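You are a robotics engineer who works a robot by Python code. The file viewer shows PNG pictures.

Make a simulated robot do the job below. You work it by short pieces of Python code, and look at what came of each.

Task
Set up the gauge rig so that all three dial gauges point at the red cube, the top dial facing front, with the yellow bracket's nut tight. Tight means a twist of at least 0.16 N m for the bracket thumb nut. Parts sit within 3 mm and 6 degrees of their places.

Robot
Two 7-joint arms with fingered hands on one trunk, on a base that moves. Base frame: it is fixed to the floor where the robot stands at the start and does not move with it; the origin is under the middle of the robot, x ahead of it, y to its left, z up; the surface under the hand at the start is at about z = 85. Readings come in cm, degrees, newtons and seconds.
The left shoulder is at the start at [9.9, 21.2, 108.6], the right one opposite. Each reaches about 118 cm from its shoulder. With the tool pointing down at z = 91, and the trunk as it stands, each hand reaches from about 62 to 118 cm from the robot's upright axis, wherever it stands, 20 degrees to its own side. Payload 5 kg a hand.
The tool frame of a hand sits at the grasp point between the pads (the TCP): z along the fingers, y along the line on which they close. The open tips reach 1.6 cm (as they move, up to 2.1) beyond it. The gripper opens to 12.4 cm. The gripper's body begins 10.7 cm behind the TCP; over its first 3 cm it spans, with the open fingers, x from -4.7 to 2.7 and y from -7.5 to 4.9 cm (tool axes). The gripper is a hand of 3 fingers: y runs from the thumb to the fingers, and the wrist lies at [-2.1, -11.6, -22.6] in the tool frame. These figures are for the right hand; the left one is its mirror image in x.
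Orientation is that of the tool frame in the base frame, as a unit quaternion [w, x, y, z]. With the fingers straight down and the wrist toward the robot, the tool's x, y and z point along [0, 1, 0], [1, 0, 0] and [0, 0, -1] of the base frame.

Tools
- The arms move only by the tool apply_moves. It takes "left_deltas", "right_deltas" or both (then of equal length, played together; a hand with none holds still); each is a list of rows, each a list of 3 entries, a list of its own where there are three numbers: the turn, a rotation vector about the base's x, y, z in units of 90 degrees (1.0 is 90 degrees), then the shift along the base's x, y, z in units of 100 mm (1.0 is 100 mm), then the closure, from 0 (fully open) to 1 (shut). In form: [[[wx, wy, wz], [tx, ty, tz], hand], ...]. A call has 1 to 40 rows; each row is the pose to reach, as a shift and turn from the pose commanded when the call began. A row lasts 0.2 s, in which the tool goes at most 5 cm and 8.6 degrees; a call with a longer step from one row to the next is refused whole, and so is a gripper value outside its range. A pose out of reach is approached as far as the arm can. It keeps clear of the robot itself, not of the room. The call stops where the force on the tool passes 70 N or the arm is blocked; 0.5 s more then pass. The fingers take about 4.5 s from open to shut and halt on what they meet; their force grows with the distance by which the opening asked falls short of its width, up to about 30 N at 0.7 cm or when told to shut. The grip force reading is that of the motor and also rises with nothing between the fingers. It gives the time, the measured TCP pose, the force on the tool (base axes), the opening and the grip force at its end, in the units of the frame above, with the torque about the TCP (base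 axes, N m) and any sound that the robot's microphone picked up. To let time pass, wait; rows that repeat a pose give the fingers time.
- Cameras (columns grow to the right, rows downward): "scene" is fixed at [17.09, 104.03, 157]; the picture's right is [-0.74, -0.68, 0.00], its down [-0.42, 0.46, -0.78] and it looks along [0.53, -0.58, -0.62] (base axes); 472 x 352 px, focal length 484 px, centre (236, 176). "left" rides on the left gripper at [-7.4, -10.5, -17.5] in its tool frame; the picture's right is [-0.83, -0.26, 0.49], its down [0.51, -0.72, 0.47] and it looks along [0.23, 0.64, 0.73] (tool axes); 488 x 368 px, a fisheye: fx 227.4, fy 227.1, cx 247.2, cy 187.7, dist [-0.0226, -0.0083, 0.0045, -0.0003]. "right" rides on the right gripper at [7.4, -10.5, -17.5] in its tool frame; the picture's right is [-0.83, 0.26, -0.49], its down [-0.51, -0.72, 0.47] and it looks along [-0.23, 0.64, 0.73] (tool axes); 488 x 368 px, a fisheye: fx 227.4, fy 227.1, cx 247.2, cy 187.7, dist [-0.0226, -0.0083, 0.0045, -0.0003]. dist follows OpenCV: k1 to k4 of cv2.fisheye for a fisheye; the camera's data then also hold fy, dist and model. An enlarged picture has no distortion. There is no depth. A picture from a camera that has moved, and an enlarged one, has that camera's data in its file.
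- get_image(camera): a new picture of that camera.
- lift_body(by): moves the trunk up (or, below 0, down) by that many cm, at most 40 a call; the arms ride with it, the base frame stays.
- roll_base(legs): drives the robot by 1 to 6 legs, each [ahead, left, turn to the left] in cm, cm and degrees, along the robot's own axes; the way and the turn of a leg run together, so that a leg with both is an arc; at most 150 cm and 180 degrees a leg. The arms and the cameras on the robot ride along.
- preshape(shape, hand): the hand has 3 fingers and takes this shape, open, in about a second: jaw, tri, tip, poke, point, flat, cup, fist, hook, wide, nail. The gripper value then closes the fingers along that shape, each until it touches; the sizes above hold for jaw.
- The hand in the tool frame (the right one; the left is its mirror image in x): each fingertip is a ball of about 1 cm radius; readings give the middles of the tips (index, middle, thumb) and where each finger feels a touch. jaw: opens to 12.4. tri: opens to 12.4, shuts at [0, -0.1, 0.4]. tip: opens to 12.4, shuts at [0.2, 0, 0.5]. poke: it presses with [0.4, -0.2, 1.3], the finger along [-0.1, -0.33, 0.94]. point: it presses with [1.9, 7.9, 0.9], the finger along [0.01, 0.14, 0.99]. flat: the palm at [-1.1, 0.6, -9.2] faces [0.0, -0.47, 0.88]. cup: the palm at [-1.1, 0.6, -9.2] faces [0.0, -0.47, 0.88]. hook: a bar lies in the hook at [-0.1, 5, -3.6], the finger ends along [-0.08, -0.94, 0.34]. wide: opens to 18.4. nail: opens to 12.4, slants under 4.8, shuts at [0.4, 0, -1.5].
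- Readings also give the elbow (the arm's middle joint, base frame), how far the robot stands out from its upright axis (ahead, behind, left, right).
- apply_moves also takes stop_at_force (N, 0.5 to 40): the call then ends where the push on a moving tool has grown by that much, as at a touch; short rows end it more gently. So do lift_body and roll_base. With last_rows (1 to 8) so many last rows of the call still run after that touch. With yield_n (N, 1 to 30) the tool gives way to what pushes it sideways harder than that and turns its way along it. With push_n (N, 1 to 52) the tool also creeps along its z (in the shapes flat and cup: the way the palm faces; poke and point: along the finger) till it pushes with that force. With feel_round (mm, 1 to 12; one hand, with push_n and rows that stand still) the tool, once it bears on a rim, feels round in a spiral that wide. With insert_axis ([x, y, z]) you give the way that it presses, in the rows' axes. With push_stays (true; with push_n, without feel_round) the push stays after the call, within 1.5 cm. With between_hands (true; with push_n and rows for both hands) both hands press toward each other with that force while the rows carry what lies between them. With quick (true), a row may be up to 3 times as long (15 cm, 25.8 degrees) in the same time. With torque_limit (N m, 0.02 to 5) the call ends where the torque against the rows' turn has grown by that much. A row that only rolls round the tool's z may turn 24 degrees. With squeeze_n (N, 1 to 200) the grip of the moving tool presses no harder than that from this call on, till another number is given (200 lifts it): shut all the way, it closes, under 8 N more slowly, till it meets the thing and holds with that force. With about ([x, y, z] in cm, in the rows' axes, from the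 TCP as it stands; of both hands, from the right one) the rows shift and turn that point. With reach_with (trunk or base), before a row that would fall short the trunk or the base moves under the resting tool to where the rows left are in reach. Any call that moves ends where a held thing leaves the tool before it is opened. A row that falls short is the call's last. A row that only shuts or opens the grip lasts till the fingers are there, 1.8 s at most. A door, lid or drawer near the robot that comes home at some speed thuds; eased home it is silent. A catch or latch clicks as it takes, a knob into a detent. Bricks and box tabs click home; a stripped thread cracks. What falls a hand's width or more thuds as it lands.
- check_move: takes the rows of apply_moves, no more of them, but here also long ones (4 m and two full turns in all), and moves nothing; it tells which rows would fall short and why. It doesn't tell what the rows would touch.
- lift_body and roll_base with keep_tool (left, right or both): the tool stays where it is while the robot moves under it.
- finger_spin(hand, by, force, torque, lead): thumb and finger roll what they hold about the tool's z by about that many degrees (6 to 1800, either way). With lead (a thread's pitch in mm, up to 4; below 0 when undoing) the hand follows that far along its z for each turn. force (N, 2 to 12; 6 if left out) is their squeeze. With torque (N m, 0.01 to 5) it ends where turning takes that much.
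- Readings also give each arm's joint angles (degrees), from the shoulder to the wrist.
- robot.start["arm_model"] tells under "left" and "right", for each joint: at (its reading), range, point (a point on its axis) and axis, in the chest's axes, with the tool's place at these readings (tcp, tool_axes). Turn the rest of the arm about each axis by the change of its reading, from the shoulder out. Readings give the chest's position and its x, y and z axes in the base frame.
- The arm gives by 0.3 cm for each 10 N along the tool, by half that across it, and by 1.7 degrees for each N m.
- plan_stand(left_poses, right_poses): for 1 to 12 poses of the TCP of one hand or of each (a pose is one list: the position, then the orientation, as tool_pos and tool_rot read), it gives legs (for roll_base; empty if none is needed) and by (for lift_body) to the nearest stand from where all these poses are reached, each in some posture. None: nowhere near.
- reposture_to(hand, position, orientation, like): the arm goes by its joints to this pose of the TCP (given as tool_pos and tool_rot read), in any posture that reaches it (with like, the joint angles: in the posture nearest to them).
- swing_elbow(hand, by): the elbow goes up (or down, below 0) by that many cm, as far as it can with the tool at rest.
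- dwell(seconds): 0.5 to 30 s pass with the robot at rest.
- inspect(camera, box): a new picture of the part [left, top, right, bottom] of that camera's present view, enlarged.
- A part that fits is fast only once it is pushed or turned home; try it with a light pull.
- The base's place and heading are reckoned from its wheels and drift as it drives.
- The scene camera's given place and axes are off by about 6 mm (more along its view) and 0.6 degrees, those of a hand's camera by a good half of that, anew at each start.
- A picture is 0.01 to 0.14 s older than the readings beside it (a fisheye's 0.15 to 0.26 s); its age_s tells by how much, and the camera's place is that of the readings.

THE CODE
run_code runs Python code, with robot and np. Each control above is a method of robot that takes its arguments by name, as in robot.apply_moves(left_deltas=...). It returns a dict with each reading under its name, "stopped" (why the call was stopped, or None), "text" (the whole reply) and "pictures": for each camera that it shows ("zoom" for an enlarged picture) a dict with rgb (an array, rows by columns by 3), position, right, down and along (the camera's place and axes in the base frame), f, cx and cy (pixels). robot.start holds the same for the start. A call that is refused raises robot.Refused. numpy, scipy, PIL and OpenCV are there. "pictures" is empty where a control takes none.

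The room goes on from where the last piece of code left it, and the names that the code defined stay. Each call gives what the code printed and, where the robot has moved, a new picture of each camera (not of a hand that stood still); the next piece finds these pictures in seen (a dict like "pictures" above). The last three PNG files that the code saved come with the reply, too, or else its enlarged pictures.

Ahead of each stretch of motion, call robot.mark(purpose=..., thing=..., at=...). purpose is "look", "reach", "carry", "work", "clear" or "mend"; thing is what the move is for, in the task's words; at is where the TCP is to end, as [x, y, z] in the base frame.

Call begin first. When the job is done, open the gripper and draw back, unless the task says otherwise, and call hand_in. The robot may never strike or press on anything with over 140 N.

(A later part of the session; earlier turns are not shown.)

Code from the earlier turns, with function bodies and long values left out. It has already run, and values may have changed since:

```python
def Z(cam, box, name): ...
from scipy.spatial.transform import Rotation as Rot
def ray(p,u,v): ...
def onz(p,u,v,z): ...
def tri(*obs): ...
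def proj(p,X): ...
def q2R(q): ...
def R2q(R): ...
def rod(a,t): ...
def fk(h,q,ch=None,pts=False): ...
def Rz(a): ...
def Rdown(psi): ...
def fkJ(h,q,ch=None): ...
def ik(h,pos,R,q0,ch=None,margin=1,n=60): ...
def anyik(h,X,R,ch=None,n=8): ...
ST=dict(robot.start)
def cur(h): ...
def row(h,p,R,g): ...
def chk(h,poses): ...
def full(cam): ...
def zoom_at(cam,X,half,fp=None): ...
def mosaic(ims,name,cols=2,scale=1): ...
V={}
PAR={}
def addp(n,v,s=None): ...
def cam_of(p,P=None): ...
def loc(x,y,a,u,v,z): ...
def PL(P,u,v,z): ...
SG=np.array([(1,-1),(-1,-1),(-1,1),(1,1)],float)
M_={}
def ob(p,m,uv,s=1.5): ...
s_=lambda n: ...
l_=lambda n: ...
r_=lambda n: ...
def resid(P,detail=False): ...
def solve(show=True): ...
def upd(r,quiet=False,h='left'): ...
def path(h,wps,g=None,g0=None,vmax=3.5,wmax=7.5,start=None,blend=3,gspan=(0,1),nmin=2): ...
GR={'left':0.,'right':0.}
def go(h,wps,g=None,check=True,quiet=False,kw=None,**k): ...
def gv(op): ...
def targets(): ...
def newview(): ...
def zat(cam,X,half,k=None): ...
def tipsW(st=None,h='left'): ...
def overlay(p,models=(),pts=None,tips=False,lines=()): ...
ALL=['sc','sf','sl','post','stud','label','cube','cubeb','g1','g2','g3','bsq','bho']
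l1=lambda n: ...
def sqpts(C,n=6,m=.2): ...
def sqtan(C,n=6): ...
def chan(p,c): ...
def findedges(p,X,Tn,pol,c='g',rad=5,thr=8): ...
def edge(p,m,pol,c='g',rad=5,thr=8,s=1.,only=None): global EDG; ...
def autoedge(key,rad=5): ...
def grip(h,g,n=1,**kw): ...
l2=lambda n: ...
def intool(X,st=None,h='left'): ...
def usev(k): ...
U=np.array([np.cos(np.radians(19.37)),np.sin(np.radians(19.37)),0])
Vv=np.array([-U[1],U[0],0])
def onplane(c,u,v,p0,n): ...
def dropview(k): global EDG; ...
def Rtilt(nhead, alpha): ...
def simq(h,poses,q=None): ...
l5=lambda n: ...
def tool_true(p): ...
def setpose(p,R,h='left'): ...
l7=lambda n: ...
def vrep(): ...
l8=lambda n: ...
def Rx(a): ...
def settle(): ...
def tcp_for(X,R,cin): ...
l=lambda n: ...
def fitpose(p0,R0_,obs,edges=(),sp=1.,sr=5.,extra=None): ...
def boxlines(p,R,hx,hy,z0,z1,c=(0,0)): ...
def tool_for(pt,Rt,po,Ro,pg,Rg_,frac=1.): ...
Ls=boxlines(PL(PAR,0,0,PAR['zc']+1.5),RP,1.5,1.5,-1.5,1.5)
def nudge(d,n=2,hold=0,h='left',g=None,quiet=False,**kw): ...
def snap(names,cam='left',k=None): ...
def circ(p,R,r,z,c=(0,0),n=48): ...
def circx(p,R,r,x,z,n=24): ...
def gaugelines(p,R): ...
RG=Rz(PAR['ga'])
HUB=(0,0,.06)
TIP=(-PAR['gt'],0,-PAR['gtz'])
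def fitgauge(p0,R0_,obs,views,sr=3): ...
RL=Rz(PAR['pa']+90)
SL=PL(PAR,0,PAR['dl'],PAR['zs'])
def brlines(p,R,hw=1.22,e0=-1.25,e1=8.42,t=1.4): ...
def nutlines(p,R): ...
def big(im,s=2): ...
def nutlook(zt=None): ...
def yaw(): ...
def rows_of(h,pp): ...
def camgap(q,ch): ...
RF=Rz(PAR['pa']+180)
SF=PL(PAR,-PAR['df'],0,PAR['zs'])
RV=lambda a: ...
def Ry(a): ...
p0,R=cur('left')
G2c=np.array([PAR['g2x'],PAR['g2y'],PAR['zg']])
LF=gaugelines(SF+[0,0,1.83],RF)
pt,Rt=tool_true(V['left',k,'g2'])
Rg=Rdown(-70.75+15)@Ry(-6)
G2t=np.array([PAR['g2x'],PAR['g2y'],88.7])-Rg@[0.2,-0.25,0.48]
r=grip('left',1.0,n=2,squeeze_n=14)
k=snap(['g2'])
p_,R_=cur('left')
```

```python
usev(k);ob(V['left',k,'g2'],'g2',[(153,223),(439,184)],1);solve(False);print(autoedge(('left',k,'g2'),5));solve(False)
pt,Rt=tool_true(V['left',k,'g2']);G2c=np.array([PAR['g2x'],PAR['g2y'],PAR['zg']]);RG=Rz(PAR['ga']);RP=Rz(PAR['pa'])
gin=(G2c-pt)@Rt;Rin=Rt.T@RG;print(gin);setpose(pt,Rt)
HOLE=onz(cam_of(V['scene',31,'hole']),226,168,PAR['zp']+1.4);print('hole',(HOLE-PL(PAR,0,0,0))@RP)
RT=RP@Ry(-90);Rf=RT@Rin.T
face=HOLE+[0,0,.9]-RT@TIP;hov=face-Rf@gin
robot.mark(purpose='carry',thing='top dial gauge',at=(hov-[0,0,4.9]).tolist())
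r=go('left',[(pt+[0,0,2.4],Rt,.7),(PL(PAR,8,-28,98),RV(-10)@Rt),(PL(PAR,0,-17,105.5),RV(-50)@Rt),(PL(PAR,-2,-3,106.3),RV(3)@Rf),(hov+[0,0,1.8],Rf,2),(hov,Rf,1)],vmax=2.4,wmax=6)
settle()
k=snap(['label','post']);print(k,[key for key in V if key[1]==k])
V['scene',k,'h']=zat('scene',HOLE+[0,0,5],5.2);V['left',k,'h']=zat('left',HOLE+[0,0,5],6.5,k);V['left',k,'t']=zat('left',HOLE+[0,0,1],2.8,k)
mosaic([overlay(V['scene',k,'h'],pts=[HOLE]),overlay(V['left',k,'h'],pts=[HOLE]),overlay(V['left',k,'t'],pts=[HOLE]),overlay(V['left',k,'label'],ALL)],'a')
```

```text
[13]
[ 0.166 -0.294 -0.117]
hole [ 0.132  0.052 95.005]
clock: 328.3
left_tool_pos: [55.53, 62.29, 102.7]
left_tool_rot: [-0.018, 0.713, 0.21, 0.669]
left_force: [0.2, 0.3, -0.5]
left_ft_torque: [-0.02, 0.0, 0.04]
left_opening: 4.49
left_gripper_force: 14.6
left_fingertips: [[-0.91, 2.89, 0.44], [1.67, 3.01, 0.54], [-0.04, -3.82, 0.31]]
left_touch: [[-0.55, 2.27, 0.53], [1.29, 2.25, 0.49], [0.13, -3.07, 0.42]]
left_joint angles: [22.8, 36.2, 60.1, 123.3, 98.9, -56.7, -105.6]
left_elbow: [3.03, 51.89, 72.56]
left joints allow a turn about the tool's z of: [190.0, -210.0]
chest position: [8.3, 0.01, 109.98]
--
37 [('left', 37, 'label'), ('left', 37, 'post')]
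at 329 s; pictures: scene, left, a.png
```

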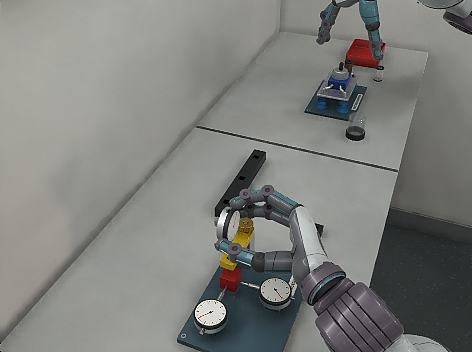

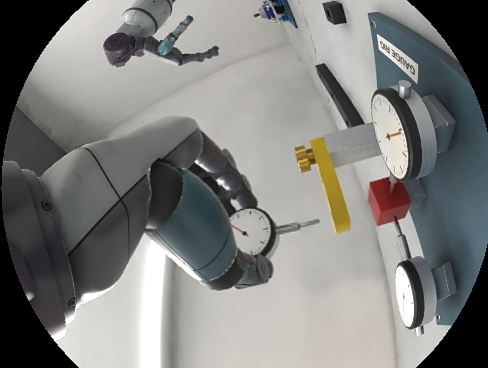

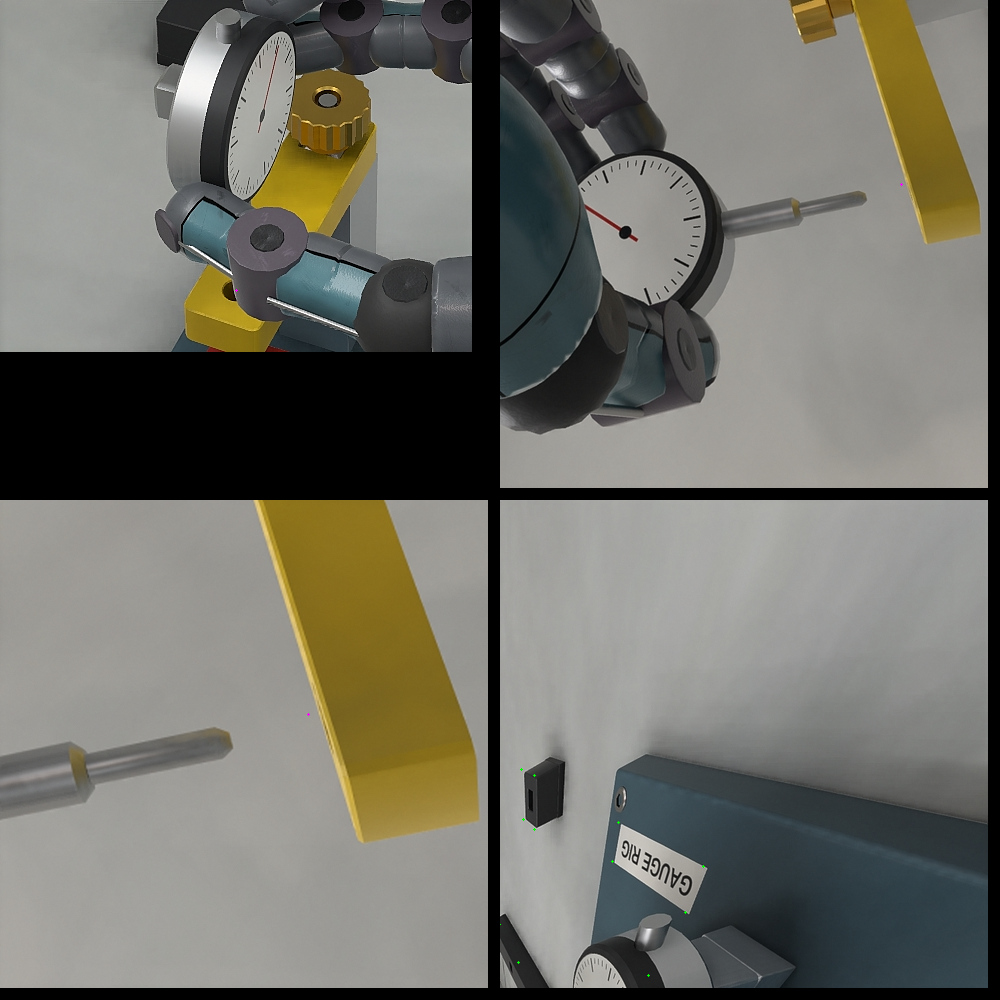

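```python
V['left',k,'cube2']=zat('left',PL(PAR,0,0,89.5),3.2,k);V['left',k,'n']=zat('left',PL(PAR,0,-7.2,94.5),3.5,k)
V['scene',k,'d']=zat('scene',face,3.0)
M_['cubeS']=lambda P:np.vstack([PL(P,SG[:,0]*P['ch'],SG[:,1]*P['ch'],P['zc']+1.5+P['ch']),PL(P,SG[:,0]*P['ch'],SG[:,1]*P['ch'],P['zc']+1.5-P['ch'])])
mosaic([overlay(V['left',k,'cube2'],['cubeS']),overlay(V['left',k,'n'],['post','stud']),V['scene',k,'d']],'a',cols=3)
ch=(np.array(ST['chest position']),np.array(ST['chest axes']).T)
q=simq('left',[(cur('left')[0]-[0,0,5],Rf)]);P=fkJ('left',q,ch)[3]
for s in(0,5,10,15,20,25):
    X=P[5]+(P[4]-P[5])/np.linalg.norm(P[4]-P[5])*s;print(s,round(X@U,1),round(X[2],1),round(np.hypot(X@U-51,X[2]-85),1))
```

```text
[  22.   31.   59.  122.  100.  -57. -113.] 0.0 elbow [ 2. 49. 70.] wrist [30. 67. 99.] wrist u 51 cam [35. 65. 90.]
0 50.9 99.1 14.1
5 47.3 95.6 11.2
10 43.8 92.1 10.1
15 40.3 88.6 11.3
20 36.7 85.1 14.3
25 33.2 81.6 18.1
at 329 s; pictures: a.png
```

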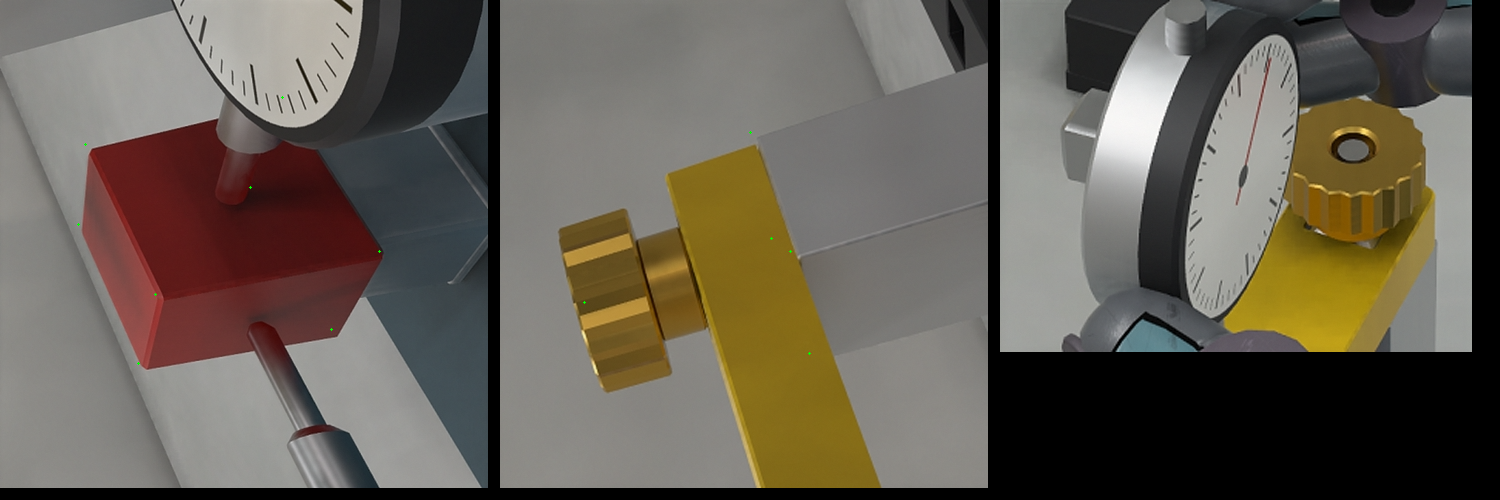

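```python
usev(k)
ob(V['left',k,'cube2'],'cubeS',[(82,230),(91,149),(160,299),(145,369),None,None,(383,257),(337,336)],2)
ob(V['left',k,'n'],'post',[None,(257,137),(298,258),None],1.5)
solve(False);print(autoedge(('left',k,'label'),5));solve(False)
pt,Rt=tool_true(V['left',k,'h']);print(pt,cur('left')[0])
pg,Rg_=fitgauge(face,RT,[(V['scene',k,'d'],[HUB],[(243.5,178)],1),(V['left',k,'h'],[HUB],[(125,232)],1),(V['left',k,'t'],[TIP],[(235,240)],1.5)],[V['scene',k,'d'],V['left',k,'h']])
SH=np.array([-4.95,0,-.9])
print('tip',(pg+Rg_@TIP-HOLE)@RP,'shoulder',(pg+Rg_@SH-HOLE)@RP,'rot',np.degrees(Rot.from_matrix(Rg_@RT.T).as_rotvec())@RP,'in tool',(pg-pt)@Rt)
L=gaugelines(pg,Rg_)+[circ(HOLE,np.eye(3),.44,0)];mosaic([overlay(V['scene',k,'h'],lines=L),overlay(V['left',k,'h'],lines=L),overlay(V['left',k,'t'],lines=L)],'a',cols=3)
```

```text
[24]
[ 55.542  62.39  102.756] [ 55.52  62.29 102.7 ]
dx [-0.048  0.036  0.101  0.208  1.49   0.093] sd [0.024 0.024 0.018 0.456 2.586 2.98 ] rms 0.45
dx [-0.093  0.012  0.123  0.399  1.416  0.256] sd [0.005 0.006 0.006 0.172 0.093 0.071] rms 1.68
dx [-0.093  0.013  0.122  0.386  1.438  0.29 ] sd [0.005 0.006 0.006 0.173 0.094 0.073] rms 1.47
[45, 27]
tip [-0.231  0.148  1.005] shoulder [-0.195  0.121  2.898] rot [0.841 1.228 0.29 ] in tool [ 0.181 -0.277 -0.101]
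at 329 s; pictures: a.png
```

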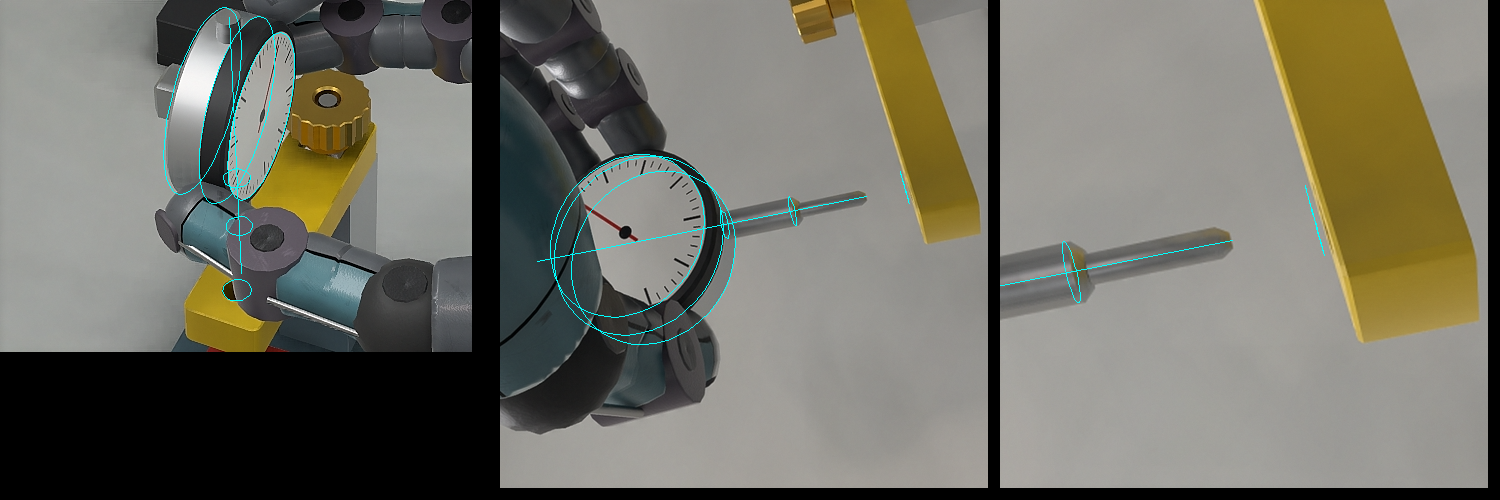

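```python
HOLE,e=tri((cam_of(V['scene',31,'hole']),226,168),(cam_of(V['left',k,'t']),325,220));print('hole',(HOLE-PL(PAR,0,0,0))@RP,e)
print('tip',(pg+Rg_@TIP-HOLE)@RP)
setpose(pt,Rt)
RTg=Rot.from_rotvec(np.radians(-.6)*U).as_matrix()@RT
a,Rn=tool_for(pt,Rt,pg+Rg_@SH,Rg_,HOLE+[0,0,2.4],RTg)
robot.mark(purpose='carry',thing='top dial gauge',at=(a-[0,0,4.5]).tolist())
r=go('left',[(a,Rn,.25),(a-[0,0,2.0],Rn,.3),(a-[0,0,4.7],Rn,.2)],kw=dict(stop_at_force=3.5))
settle();print(ST['left_mean force'],'down by',a[2]-ST['left_tool_pos'][2])
k=snap(['label'])
V['scene',k,'h']=zat('scene',HOLE+[0,0,1.5],5.2);V['left',k,'h']=zat('left',HOLE+[0,0,0],6,k)
mosaic([V['scene',k,'h'],V['left',k,'h']],'a')
```

```text
hole [ 0.175  0.009 94.903] [0.03, 0.03]
tip [-0.286  0.183  1.107]
clock: 332.2
left_tool_pos: [55.84, 62.23, 99.77]
left_tool_rot: [-0.007, 0.702, 0.214, 0.679]
left_force: [-0.3, -0.6, 0.0]
left_ft_torque: [0.0, 0.02, -0.02]
left_opening: 4.64
left_gripper_force: 13.7
left_fingertips: [[-0.83, 2.97, 0.6], [1.67, 3.01, 0.54], [0.04, -3.94, 0.36]]
left_touch: [[-0.53, 2.3, 0.4], [1.3, 2.28, 0.43], [0.09, -3.11, 0.31]]
left_joint angles: [23.6, 32.0, 58.7, 122.1, 100.9, -56.5, -111.5]
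left_elbow: [3.08, 49.01, 70.33]
left joints allow a turn about the tool's z of: [200.0, -230.0]
chest position: [8.28, -0.02, 109.98]
stopped in row 15 (left hand): the force on the tool changed by as much as was asked; the commanded pose now lies on the row's line, as far along as the tool got
--
[0.1, -0.16, 0.8] down by 2.3786518706224484
at 333 s; pictures: scene, left, a.png
```

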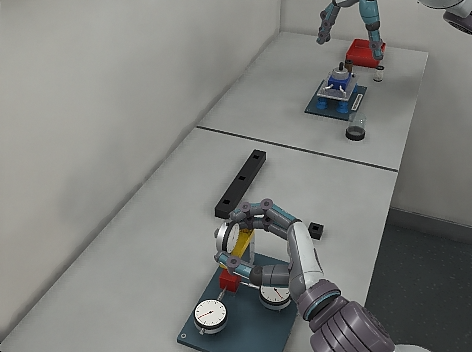

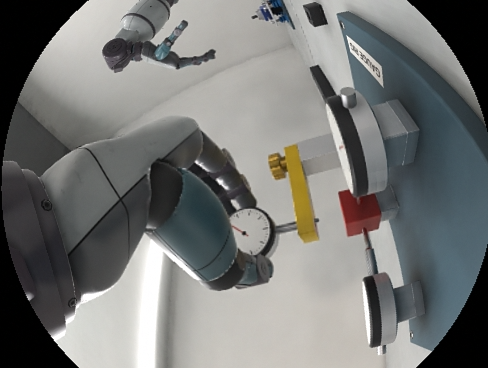

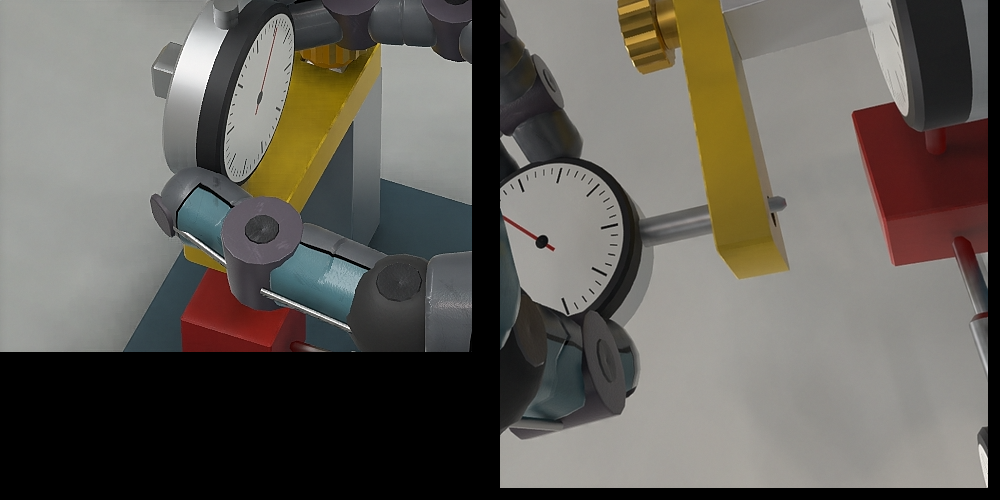

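```python
V['left',k,'t']=zat('left',HOLE+[0,0,-.3],2.4,k);V['scene',k,'d']=zat('scene',HOLE+[0,0,5]-.9*U,3.2)
V['left',k,'cube2']=zat('left',PL(PAR,0,0,89.5),3.2,k);V['left',k,'n']=zat('left',PL(PAR,0,-7.2,94.5),3.5,k);V['left',k,'d']=zat('left',HOLE+[0,0,4],4.5,k)
L=[circ(HOLE,np.eye(3),.44,0),circ(HOLE,np.eye(3),.44,-1.4)]
mosaic([V['left',k,'t'],overlay(V['left',k,'t'],lines=L),V['scene',k,'d'],overlay(V['left',k,'cube2'],['cubeS']),overlay(V['left',k,'n'],['post']),V['left',k,'d']],'a',cols=3)
```

```text
at 333 s; pictures: a.png
```

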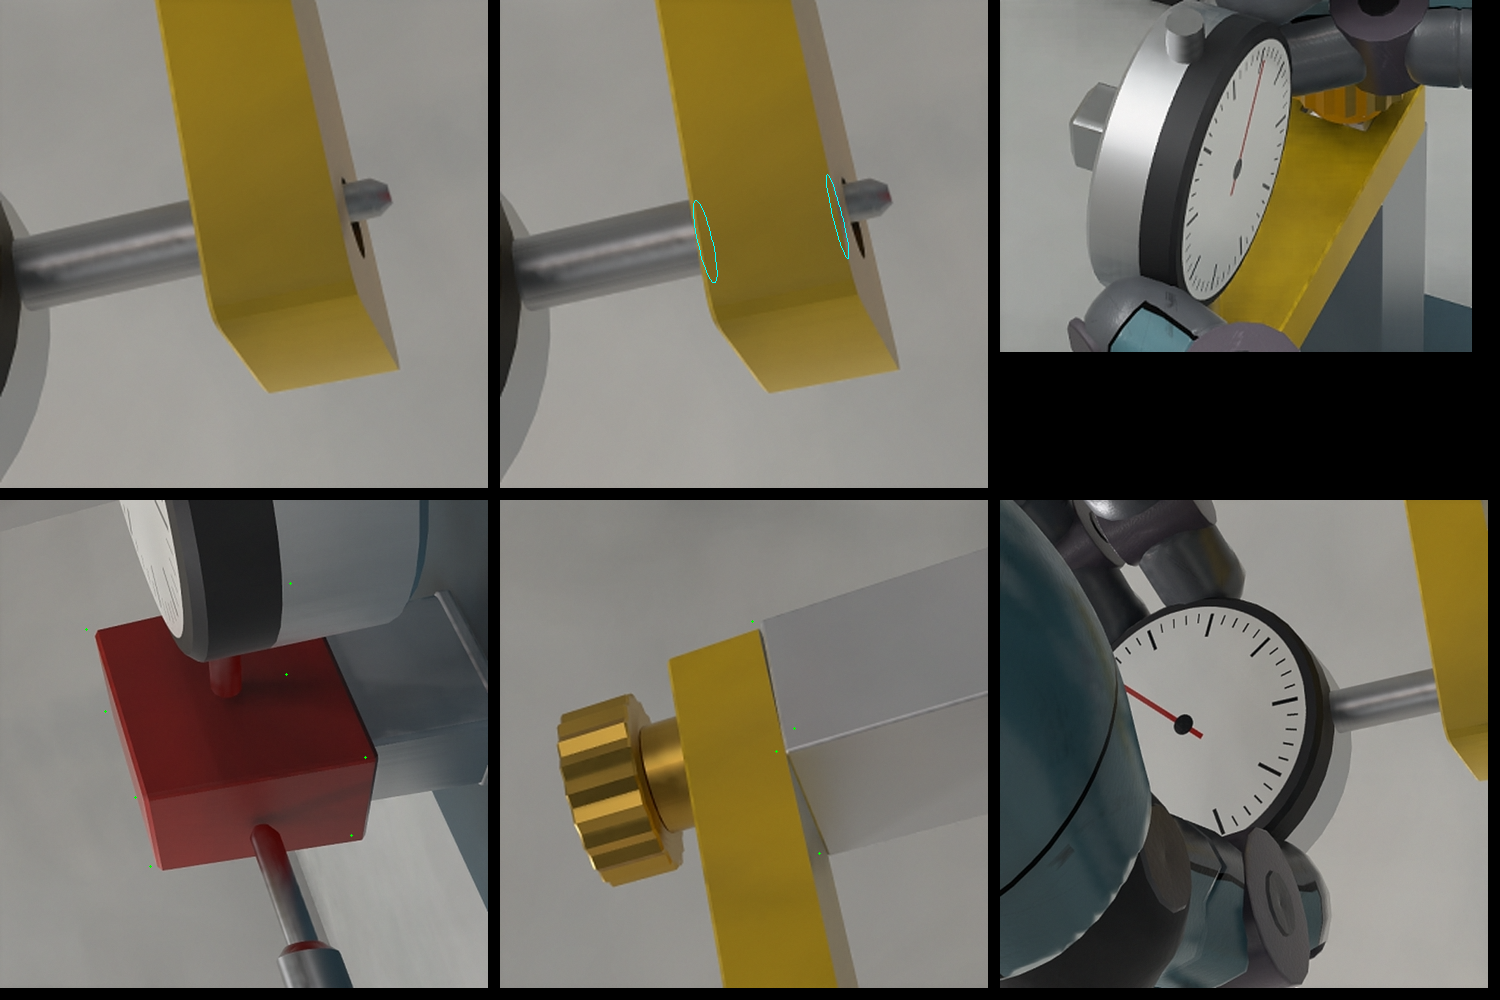

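```python
usev(k)
ob(V['left',k,'cube2'],'cubeS',[None,(97,131),(152,297),(161,370),None,None,(378,259),(364,339)],2)
ob(V['left',k,'n'],'post',[None,(262,121),(286,252),None],1.5)
solve(False)
pt,Rt=tool_true(V['left',k,'h']);print(pt,cur('left')[0])
pg,Rg_=fitgauge(HOLE+[0,0,4.95]-.9*U,RT,[(V['scene',k,'d'],[HUB],[(237,171)],1),(V['left',k,'d'],[HUB],[(184,224)],1),(V['left',k,'t'],[TIP],[(394,196)],1.5)],[V['scene',k,'d'],V['left',k,'d']])
print('tip',(pg+Rg_@TIP-HOLE)@RP,'shoulder',(pg+Rg_@SH-HOLE)@RP,'centre',(pg+Rg_@[0,0,-.9]-HOLE)@RP,'rot',np.degrees(Rot.from_matrix(Rg_@RT.T).as_rotvec())@RP,'in tool',(pg-pt)@Rt)
L=gaugelines(pg,Rg_)+[circ(HOLE,np.eye(3),.44,0),circ(HOLE,np.eye(3),.44,-1.4)];mosaic([overlay(V['scene',k,'d'],lines=L),overlay(V['left',k,'d'],lines=L),overlay(V['left',k,'t'],lines=L)],'a',cols=3)
```

```text
[55.799 62.331 99.74 ] [55.85 62.24 99.77]
dx [ 0.147  0.012  0.007 -1.515 -0.941 -0.234] sd [0.021 0.016 0.014 0.49  2.113 2.981] rms 0.31
dx [ 0.088 -0.015  0.021 -1.137 -0.28  -0.545] sd [0.003 0.004 0.004 0.14  0.089 0.085] rms 1.47
dx [ 0.088 -0.016  0.021 -1.132 -0.27  -0.503] sd [0.003 0.004 0.004 0.14  0.088 0.084] rms 1.42
[48, 27]
tip [ 0.068 -0.19  -1.873] shoulder [ 0.067 -0.152  0.02 ] centre [ 0.078 -0.052  4.969] rot [-1.158  0.12  -0.503] in tool [ 0.214 -0.282 -0.104]
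at 333 s; pictures: a.png
```

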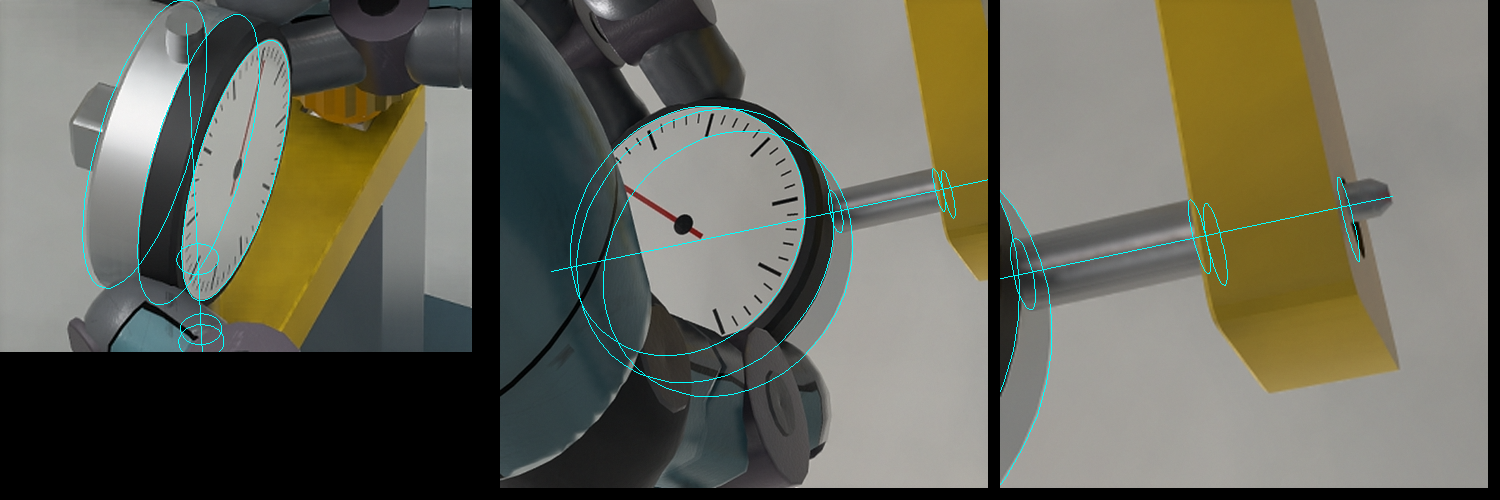

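```python
setpose(pt,Rt)
RTg=Rot.from_rotvec(np.radians(-.7)*U).as_matrix()@RT
a,Rn=tool_for(pt,Rt,pg+Rg_@SH,Rg_,HOLE+[0,0,.1],RTg);z_start=ST['left_tool_pos'][2]
r=go('left',[(a,Rn,.08),(a-[0,0,.4],Rn,.12),(a-[0,0,2.4],Rn,.2)],kw=dict(stop_at_force=4))
settle();print(ST['left_mean force'],'down by',z_start-ST['left_tool_pos'][2])
k=snap(['label'])
V['scene',k,'h']=zat('scene',HOLE+[0,0,1.5]-2*Vv,5.2);V['left',k,'h']=zat('left',HOLE+[0,0,0]-1.5*Vv,6,k)
mosaic([V['scene',k,'h'],V['left',k,'h']],'a')
```

```text
clock: 336.9
left_tool_pos: [55.75, 62.3, 97.57]
left_tool_rot: [-0.009, 0.701, 0.216, 0.679]
left_force: [-0.5, -0.9, 1.1]
left_ft_torque: [0.02, 0.01, -0.01]
left_opening: 4.57
left_gripper_force: 14.1
left_fingertips: [[-0.83, 2.97, 0.6], [1.67, 3.01, 0.54], [0.06, -3.9, 0.34]]
left_touch: [[-0.54, 2.3, 0.51], [1.43, 2.29, 0.46], [0.25, -3.13, 0.42]]
left_joint angles: [23.2, 29.7, 58.3, 121.8, 101.0, -56.6, -114.3]
left_elbow: [2.79, 47.48, 69.08]
left joints allow a turn about the tool's z of: [200.0, -350.0]
chest position: [8.29, -0.01, 109.98]
stopped in row 17 (left hand): the force on the tool changed by as much as was asked; the commanded pose now lies on the row's line, as far along as the tool got
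--
[0.32, -0.33, 0.35] down by 2.170031637965323
at 337 s; pictures: scene, left, a.png
```

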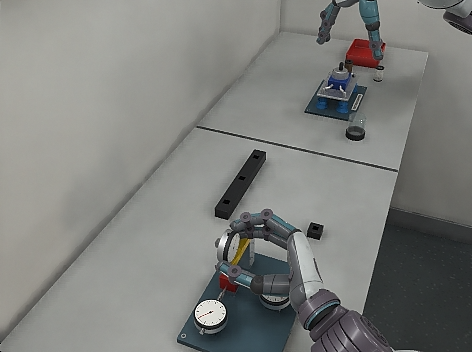

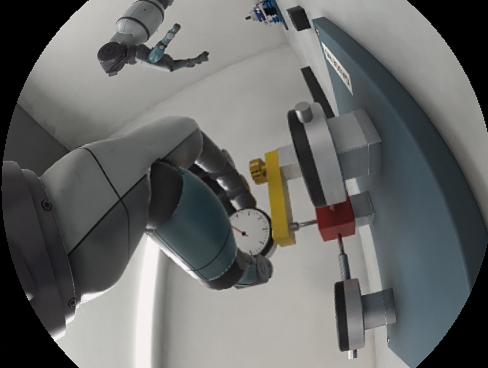

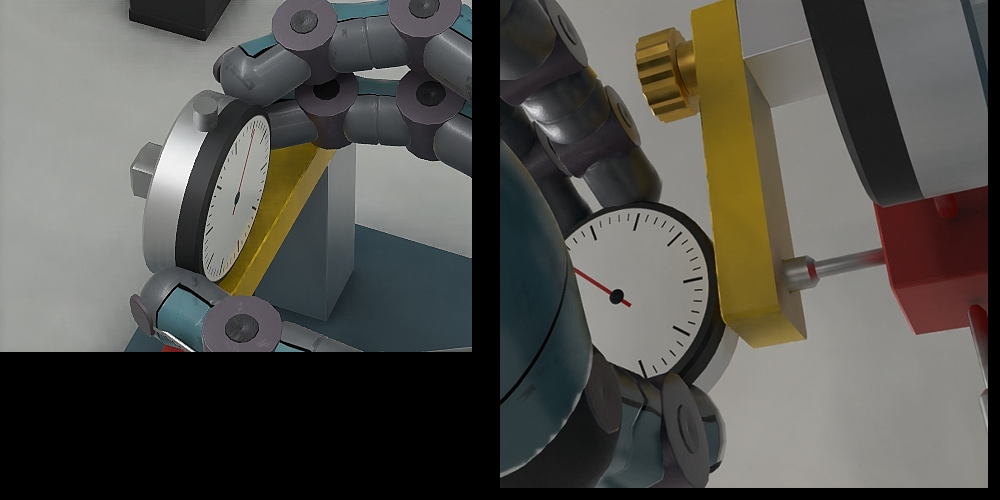

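```python
p0,R=cur('left')
robot.mark(purpose='clear',thing='top dial gauge',at=(p0-12*U+[0,0,9]).tolist())
r=grip('left',gv(6.5),n=2)
k=newview();V['scene',k,'d']=zat('scene',HOLE+[0,0,2.8]-.9*U,3.4);V['left',k,'d']=zat('left',HOLE+[0,0,1.5]-1.5*Vv,6,k)
LT=gaugelines(HOLE+[0,0,2.8]-.9*U,RT)
mosaic([V['scene',k,'d'],V['left',k,'d'],overlay(V['scene',k,'d'],lines=LT)],'a',cols=3)
```

```text
clock: 338.9
left_tool_pos: [55.75, 62.31, 97.55]
left_tool_rot: [-0.012, 0.703, 0.214, 0.679]
left_force: [-0.2, -0.1, 0.0]
left_mean force: [0.0, -0.12, 0.42]
left_ft_torque: [0.0, 0.03, 0.01]
left_opening: 6.52
left_gripper_force: 0.1
left_fingertips: [[-0.89, 4.19, 0.51], [1.54, 4.16, 0.47], [0.06, -4.35, 0.44]]
left_joint angles: [23.0, 29.9, 58.3, 121.9, 100.7, -56.7, -114.1]
left_elbow: [2.68, 47.54, 69.44]
left joints allow a turn about the tool's z of: [200.0, -350.0]
chest position: [8.29, -0.0, 109.98]
--
at 339 s; pictures: scene, left, a.png
```

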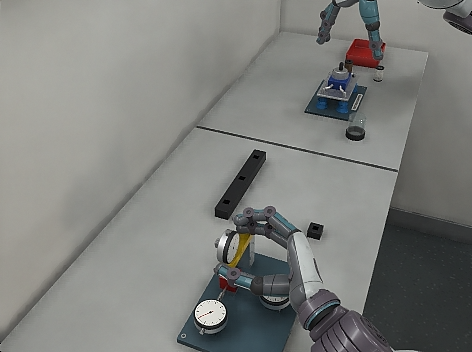

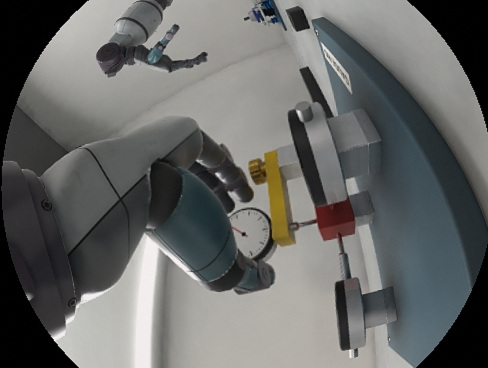

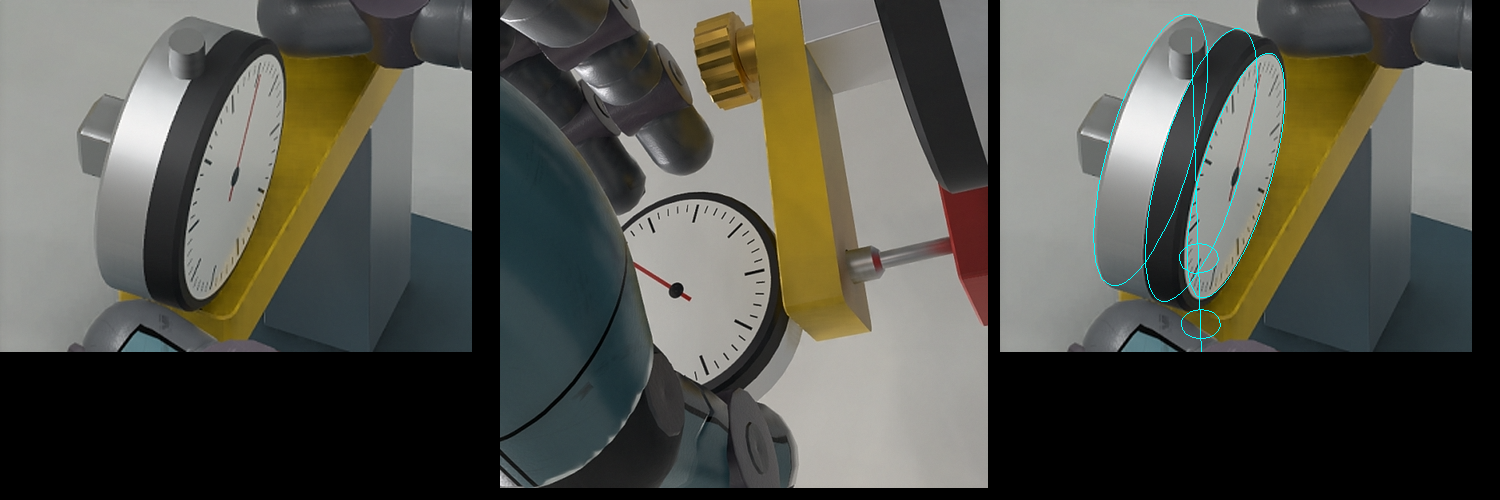

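```python
p0,R=cur('left')
r=go('left',[(p0-3.5*U+[0,0,.5],R,1.0),(p0-12*U+[0,0,9],RV(15)@R)],g=0.0,gspan=(.35,1),vmax=1.6)
upd(robot.dwell(seconds=1.5),quiet=True)
k=snap(['label']);print(k)
Ct=HOLE+[0,0,2.8]-.9*U;Cf=SF+[0,0,1.83];Cl=SL+[0,0,1.83]
for n,X in(('t',Ct),('f',Cf),('l',Cl)):
    V['scene',k,n]=zat('scene',X,3.4);V['left',k,n]=zat('left',X,4,k)
mosaic([V[c_,k,n] for c_ in('scene','left') for n in'tfl'],'a',cols=3)
mosaic([zat('scene',PL(PAR,-2,0,92),11),zat('left',PL(PAR,0,-1,93.5),9,k),zat('left',PL(PAR,0,0,91),3.5,k)],'b',cols=3)
```

```text
clock: 342.0
left_tool_pos: [44.6, 58.62, 106.71]
left_tool_rot: [-0.006, 0.78, 0.242, 0.578]
left_force: [-0.3, 0.2, -0.5]
left_ft_torque: [0.0, 0.0, 0.01]
left_opening: 12.02
left_gripper_force: 0.0
left_fingertips: [[-0.86, 6.87, 0.44], [1.55, 7.04, 0.53], [0.08, -7.15, 0.16]]
left_joint angles: [11.2, 39.6, 78.4, 133.1, 103.4, -66.6, -82.8]
left_elbow: [-3.85, 54.31, 77.0]
left joints allow a turn about the tool's z of: [120.0, -60.0]
chest position: [8.3, -0.0, 109.98]
--
41
at 353 s; pictures: scene, left, a.png, b.png
```

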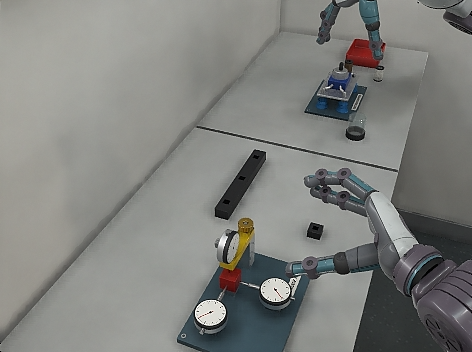

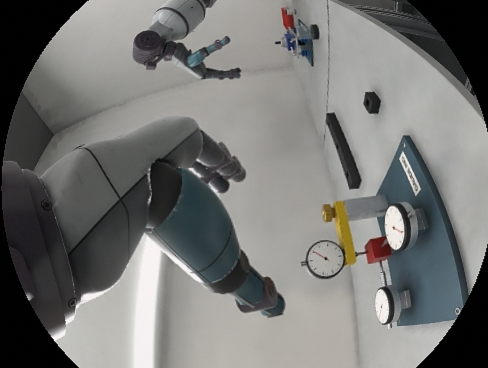

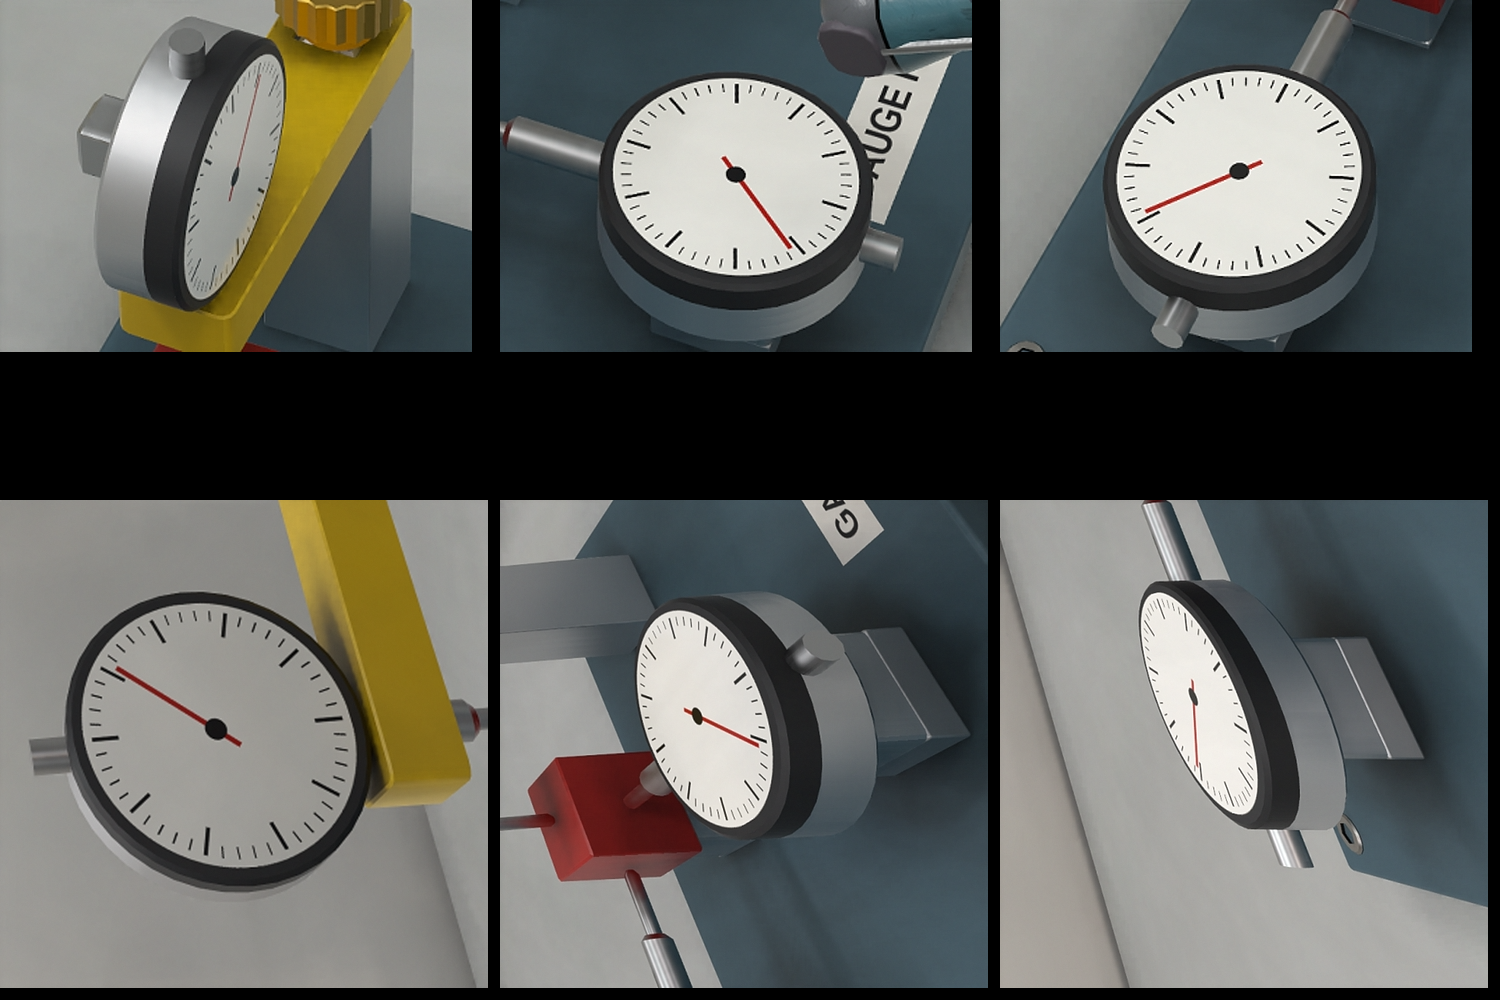

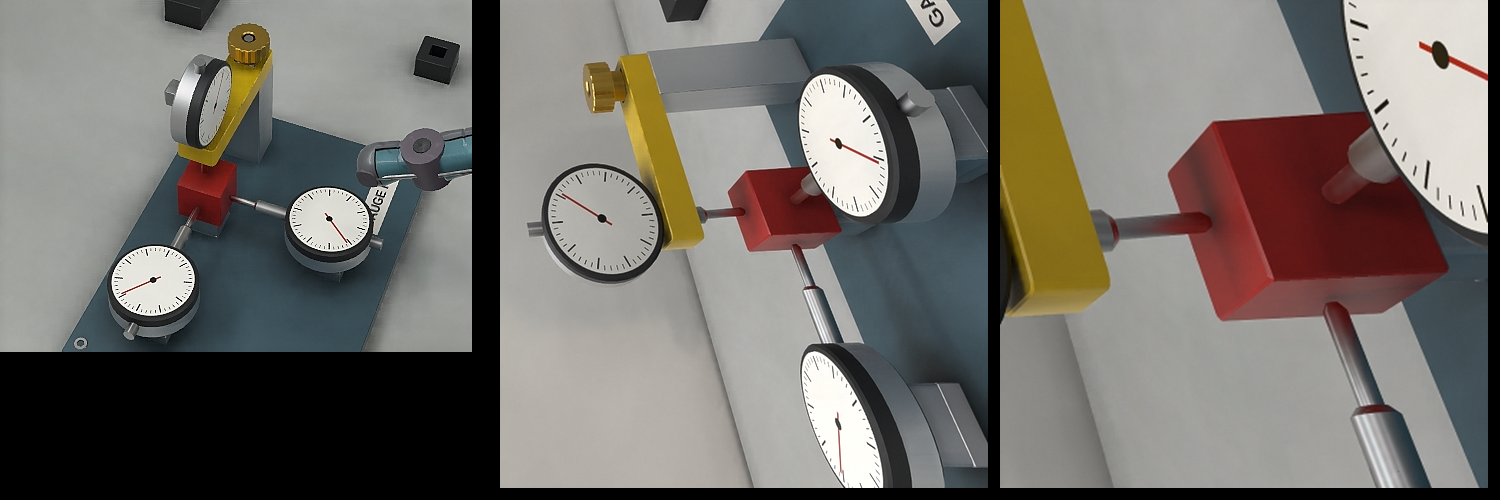

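```python
usev(k);print(autoedge(('left',k,'label'),8))
ob(V['left',k,'f'],'cubeS',[(27,292),(55,257),(91,356),(61,381),None,None,(203,347),None],2);solve(False)
NOM={'t':(PL(PAR,-.9,0,PAR['zp']+1.4+2.8),RT,(235,177),(215,228)),'f':(Cf,RF,(236,174),(197,216)),'l':(Cl,RL,(239,171),(193,196))}
for n,(X,Rn,a,b) in NOM.items():
    pg,Rg_=fitgauge(X,Rn,[(V['scene',k,n],[HUB],[a],1),(V['left',k,n],[HUB],[b],2)],[V['scene',k,n],V['left',k,n]])
    print(n,'centre offset cm',(pg+Rg_@[0,0,-.9]-X-Rn@[0,0,-.9])@RP,'rot deg',np.degrees(Rot.from_matrix(Rg_@Rn.T).as_rotvec())@RP)
p=zat('scene',Ct,3.4)
for q in(V['scene',k-1,'d'],p):
    pg,Rg_=fitgauge(Ct,RT,[(q,[HUB],[(235,177)],1)],[q]);print('yaw',np.degrees(Rot.from_matrix(Rg_@RT.T).as_rotvec())[2])
mosaic([robot.start['pictures']['scene'],full('scene')],'a')
```

```text
[24]
dx [ 0.19   0.175 -0.043  0.    -0.    -0.001] sd [0.034 0.029 0.04  3.    3.    3.   ] rms 0.31
dx [ 0.12   0.19  -0.068  0.057 -0.144 -0.116] sd [0.003 0.002 0.003 2.83  1.    0.104] rms 1.76
dx [ 0.118  0.194 -0.071  0.033 -0.093 -0.047] sd [0.003 0.002 0.003 2.832 0.994 0.104] rms 1.27
[40, 48]
t centre offset cm [ 0.176  0.143 -0.069] rot deg [-0.    -0.098 -0.047]
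dx [ 0.077 -0.027 -0.071  0.     0.001  0.   ] sd [0.036 0.038 0.055 3.    3.    3.   ] rms 0.25
dx [ 0.076 -0.016 -0.024 -0.05   0.051 -0.32 ] sd [0.004 0.003 0.004 0.089 0.068 2.868] rms 0.78
dx [ 0.076 -0.016 -0.024 -0.067  0.042  1.008] sd [0.004 0.003 0.004 0.092 0.077 1.921] rms 0.79
[48, 48]
f centre offset cm [ 0.065 -0.041 -0.024] rot deg [-0.05   0.062  1.008]
dx [ 0.019 -0.051 -0.082  0.     0.     0.   ] sd [0.041 0.034 0.065 3.    3.    3.   ] rms 0.36
dx [ 0.016 -0.054 -0.04  -0.099  0.002 -0.008] sd [0.004 0.003 0.004 0.111 0.095 2.999] rms 1.57
dx [ 0.018 -0.056 -0.04  -0.055  0.02  -0.002] sd [0.004 0.003 0.004 0.109 0.093 3.   ] rms 1.49
[48, 46]
l centre offset cm [-0.002 -0.059 -0.04 ] rot deg [-0.045  0.037 -0.002]
dx [ 0.068  0.073 -0.006  0.    -0.    -0.   ] sd [0.473 0.501 0.727 3.    3.    3.   ] rms 0.04
dx [ 0.086 -0.031 -0.117  0.055 -0.167 -0.263] sd [0.063 0.067 0.097 2.829 1.002 0.075] rms 0.44
dx [-0.009  0.068  0.031  0.071 -0.203 -0.227] sd [0.062 0.066 0.095 2.834 0.99  0.075] rms 0.44
[48]
yaw -0.22729549475751973
dx [ 0.068  0.073 -0.006  0.    -0.    -0.   ] sd [0.473 0.501 0.727 3.    3.    3.   ] rms 0.04
dx [ 0.063 -0.006 -0.08   0.06  -0.19  -0.238] sd [0.063 0.066 0.097 2.83  1.002 0.076] rms 0.45
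dx [-0.025  0.086  0.055  0.077 -0.222 -0.194] sd [0.062 0.066 0.096 2.834 0.991 0.075] rms 0.45
[48]
yaw -0.19449968246294466
at 356 s; pictures: a.png
```

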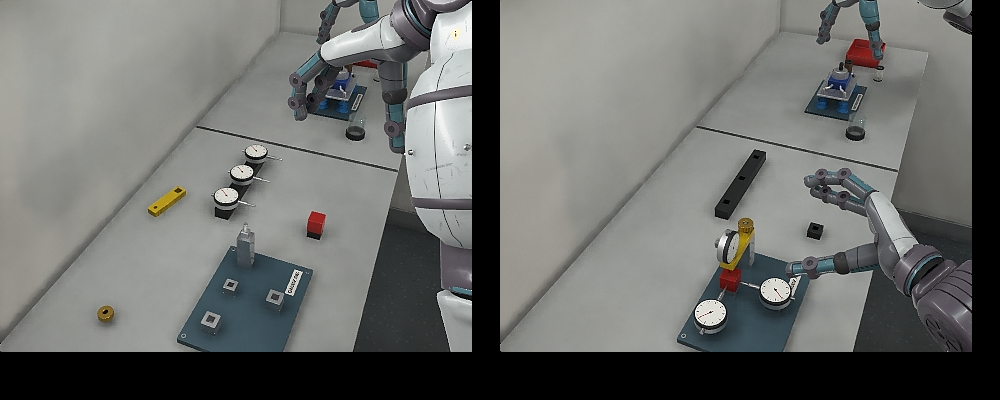

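Request:
hand_in()

```text
Handed in.
```

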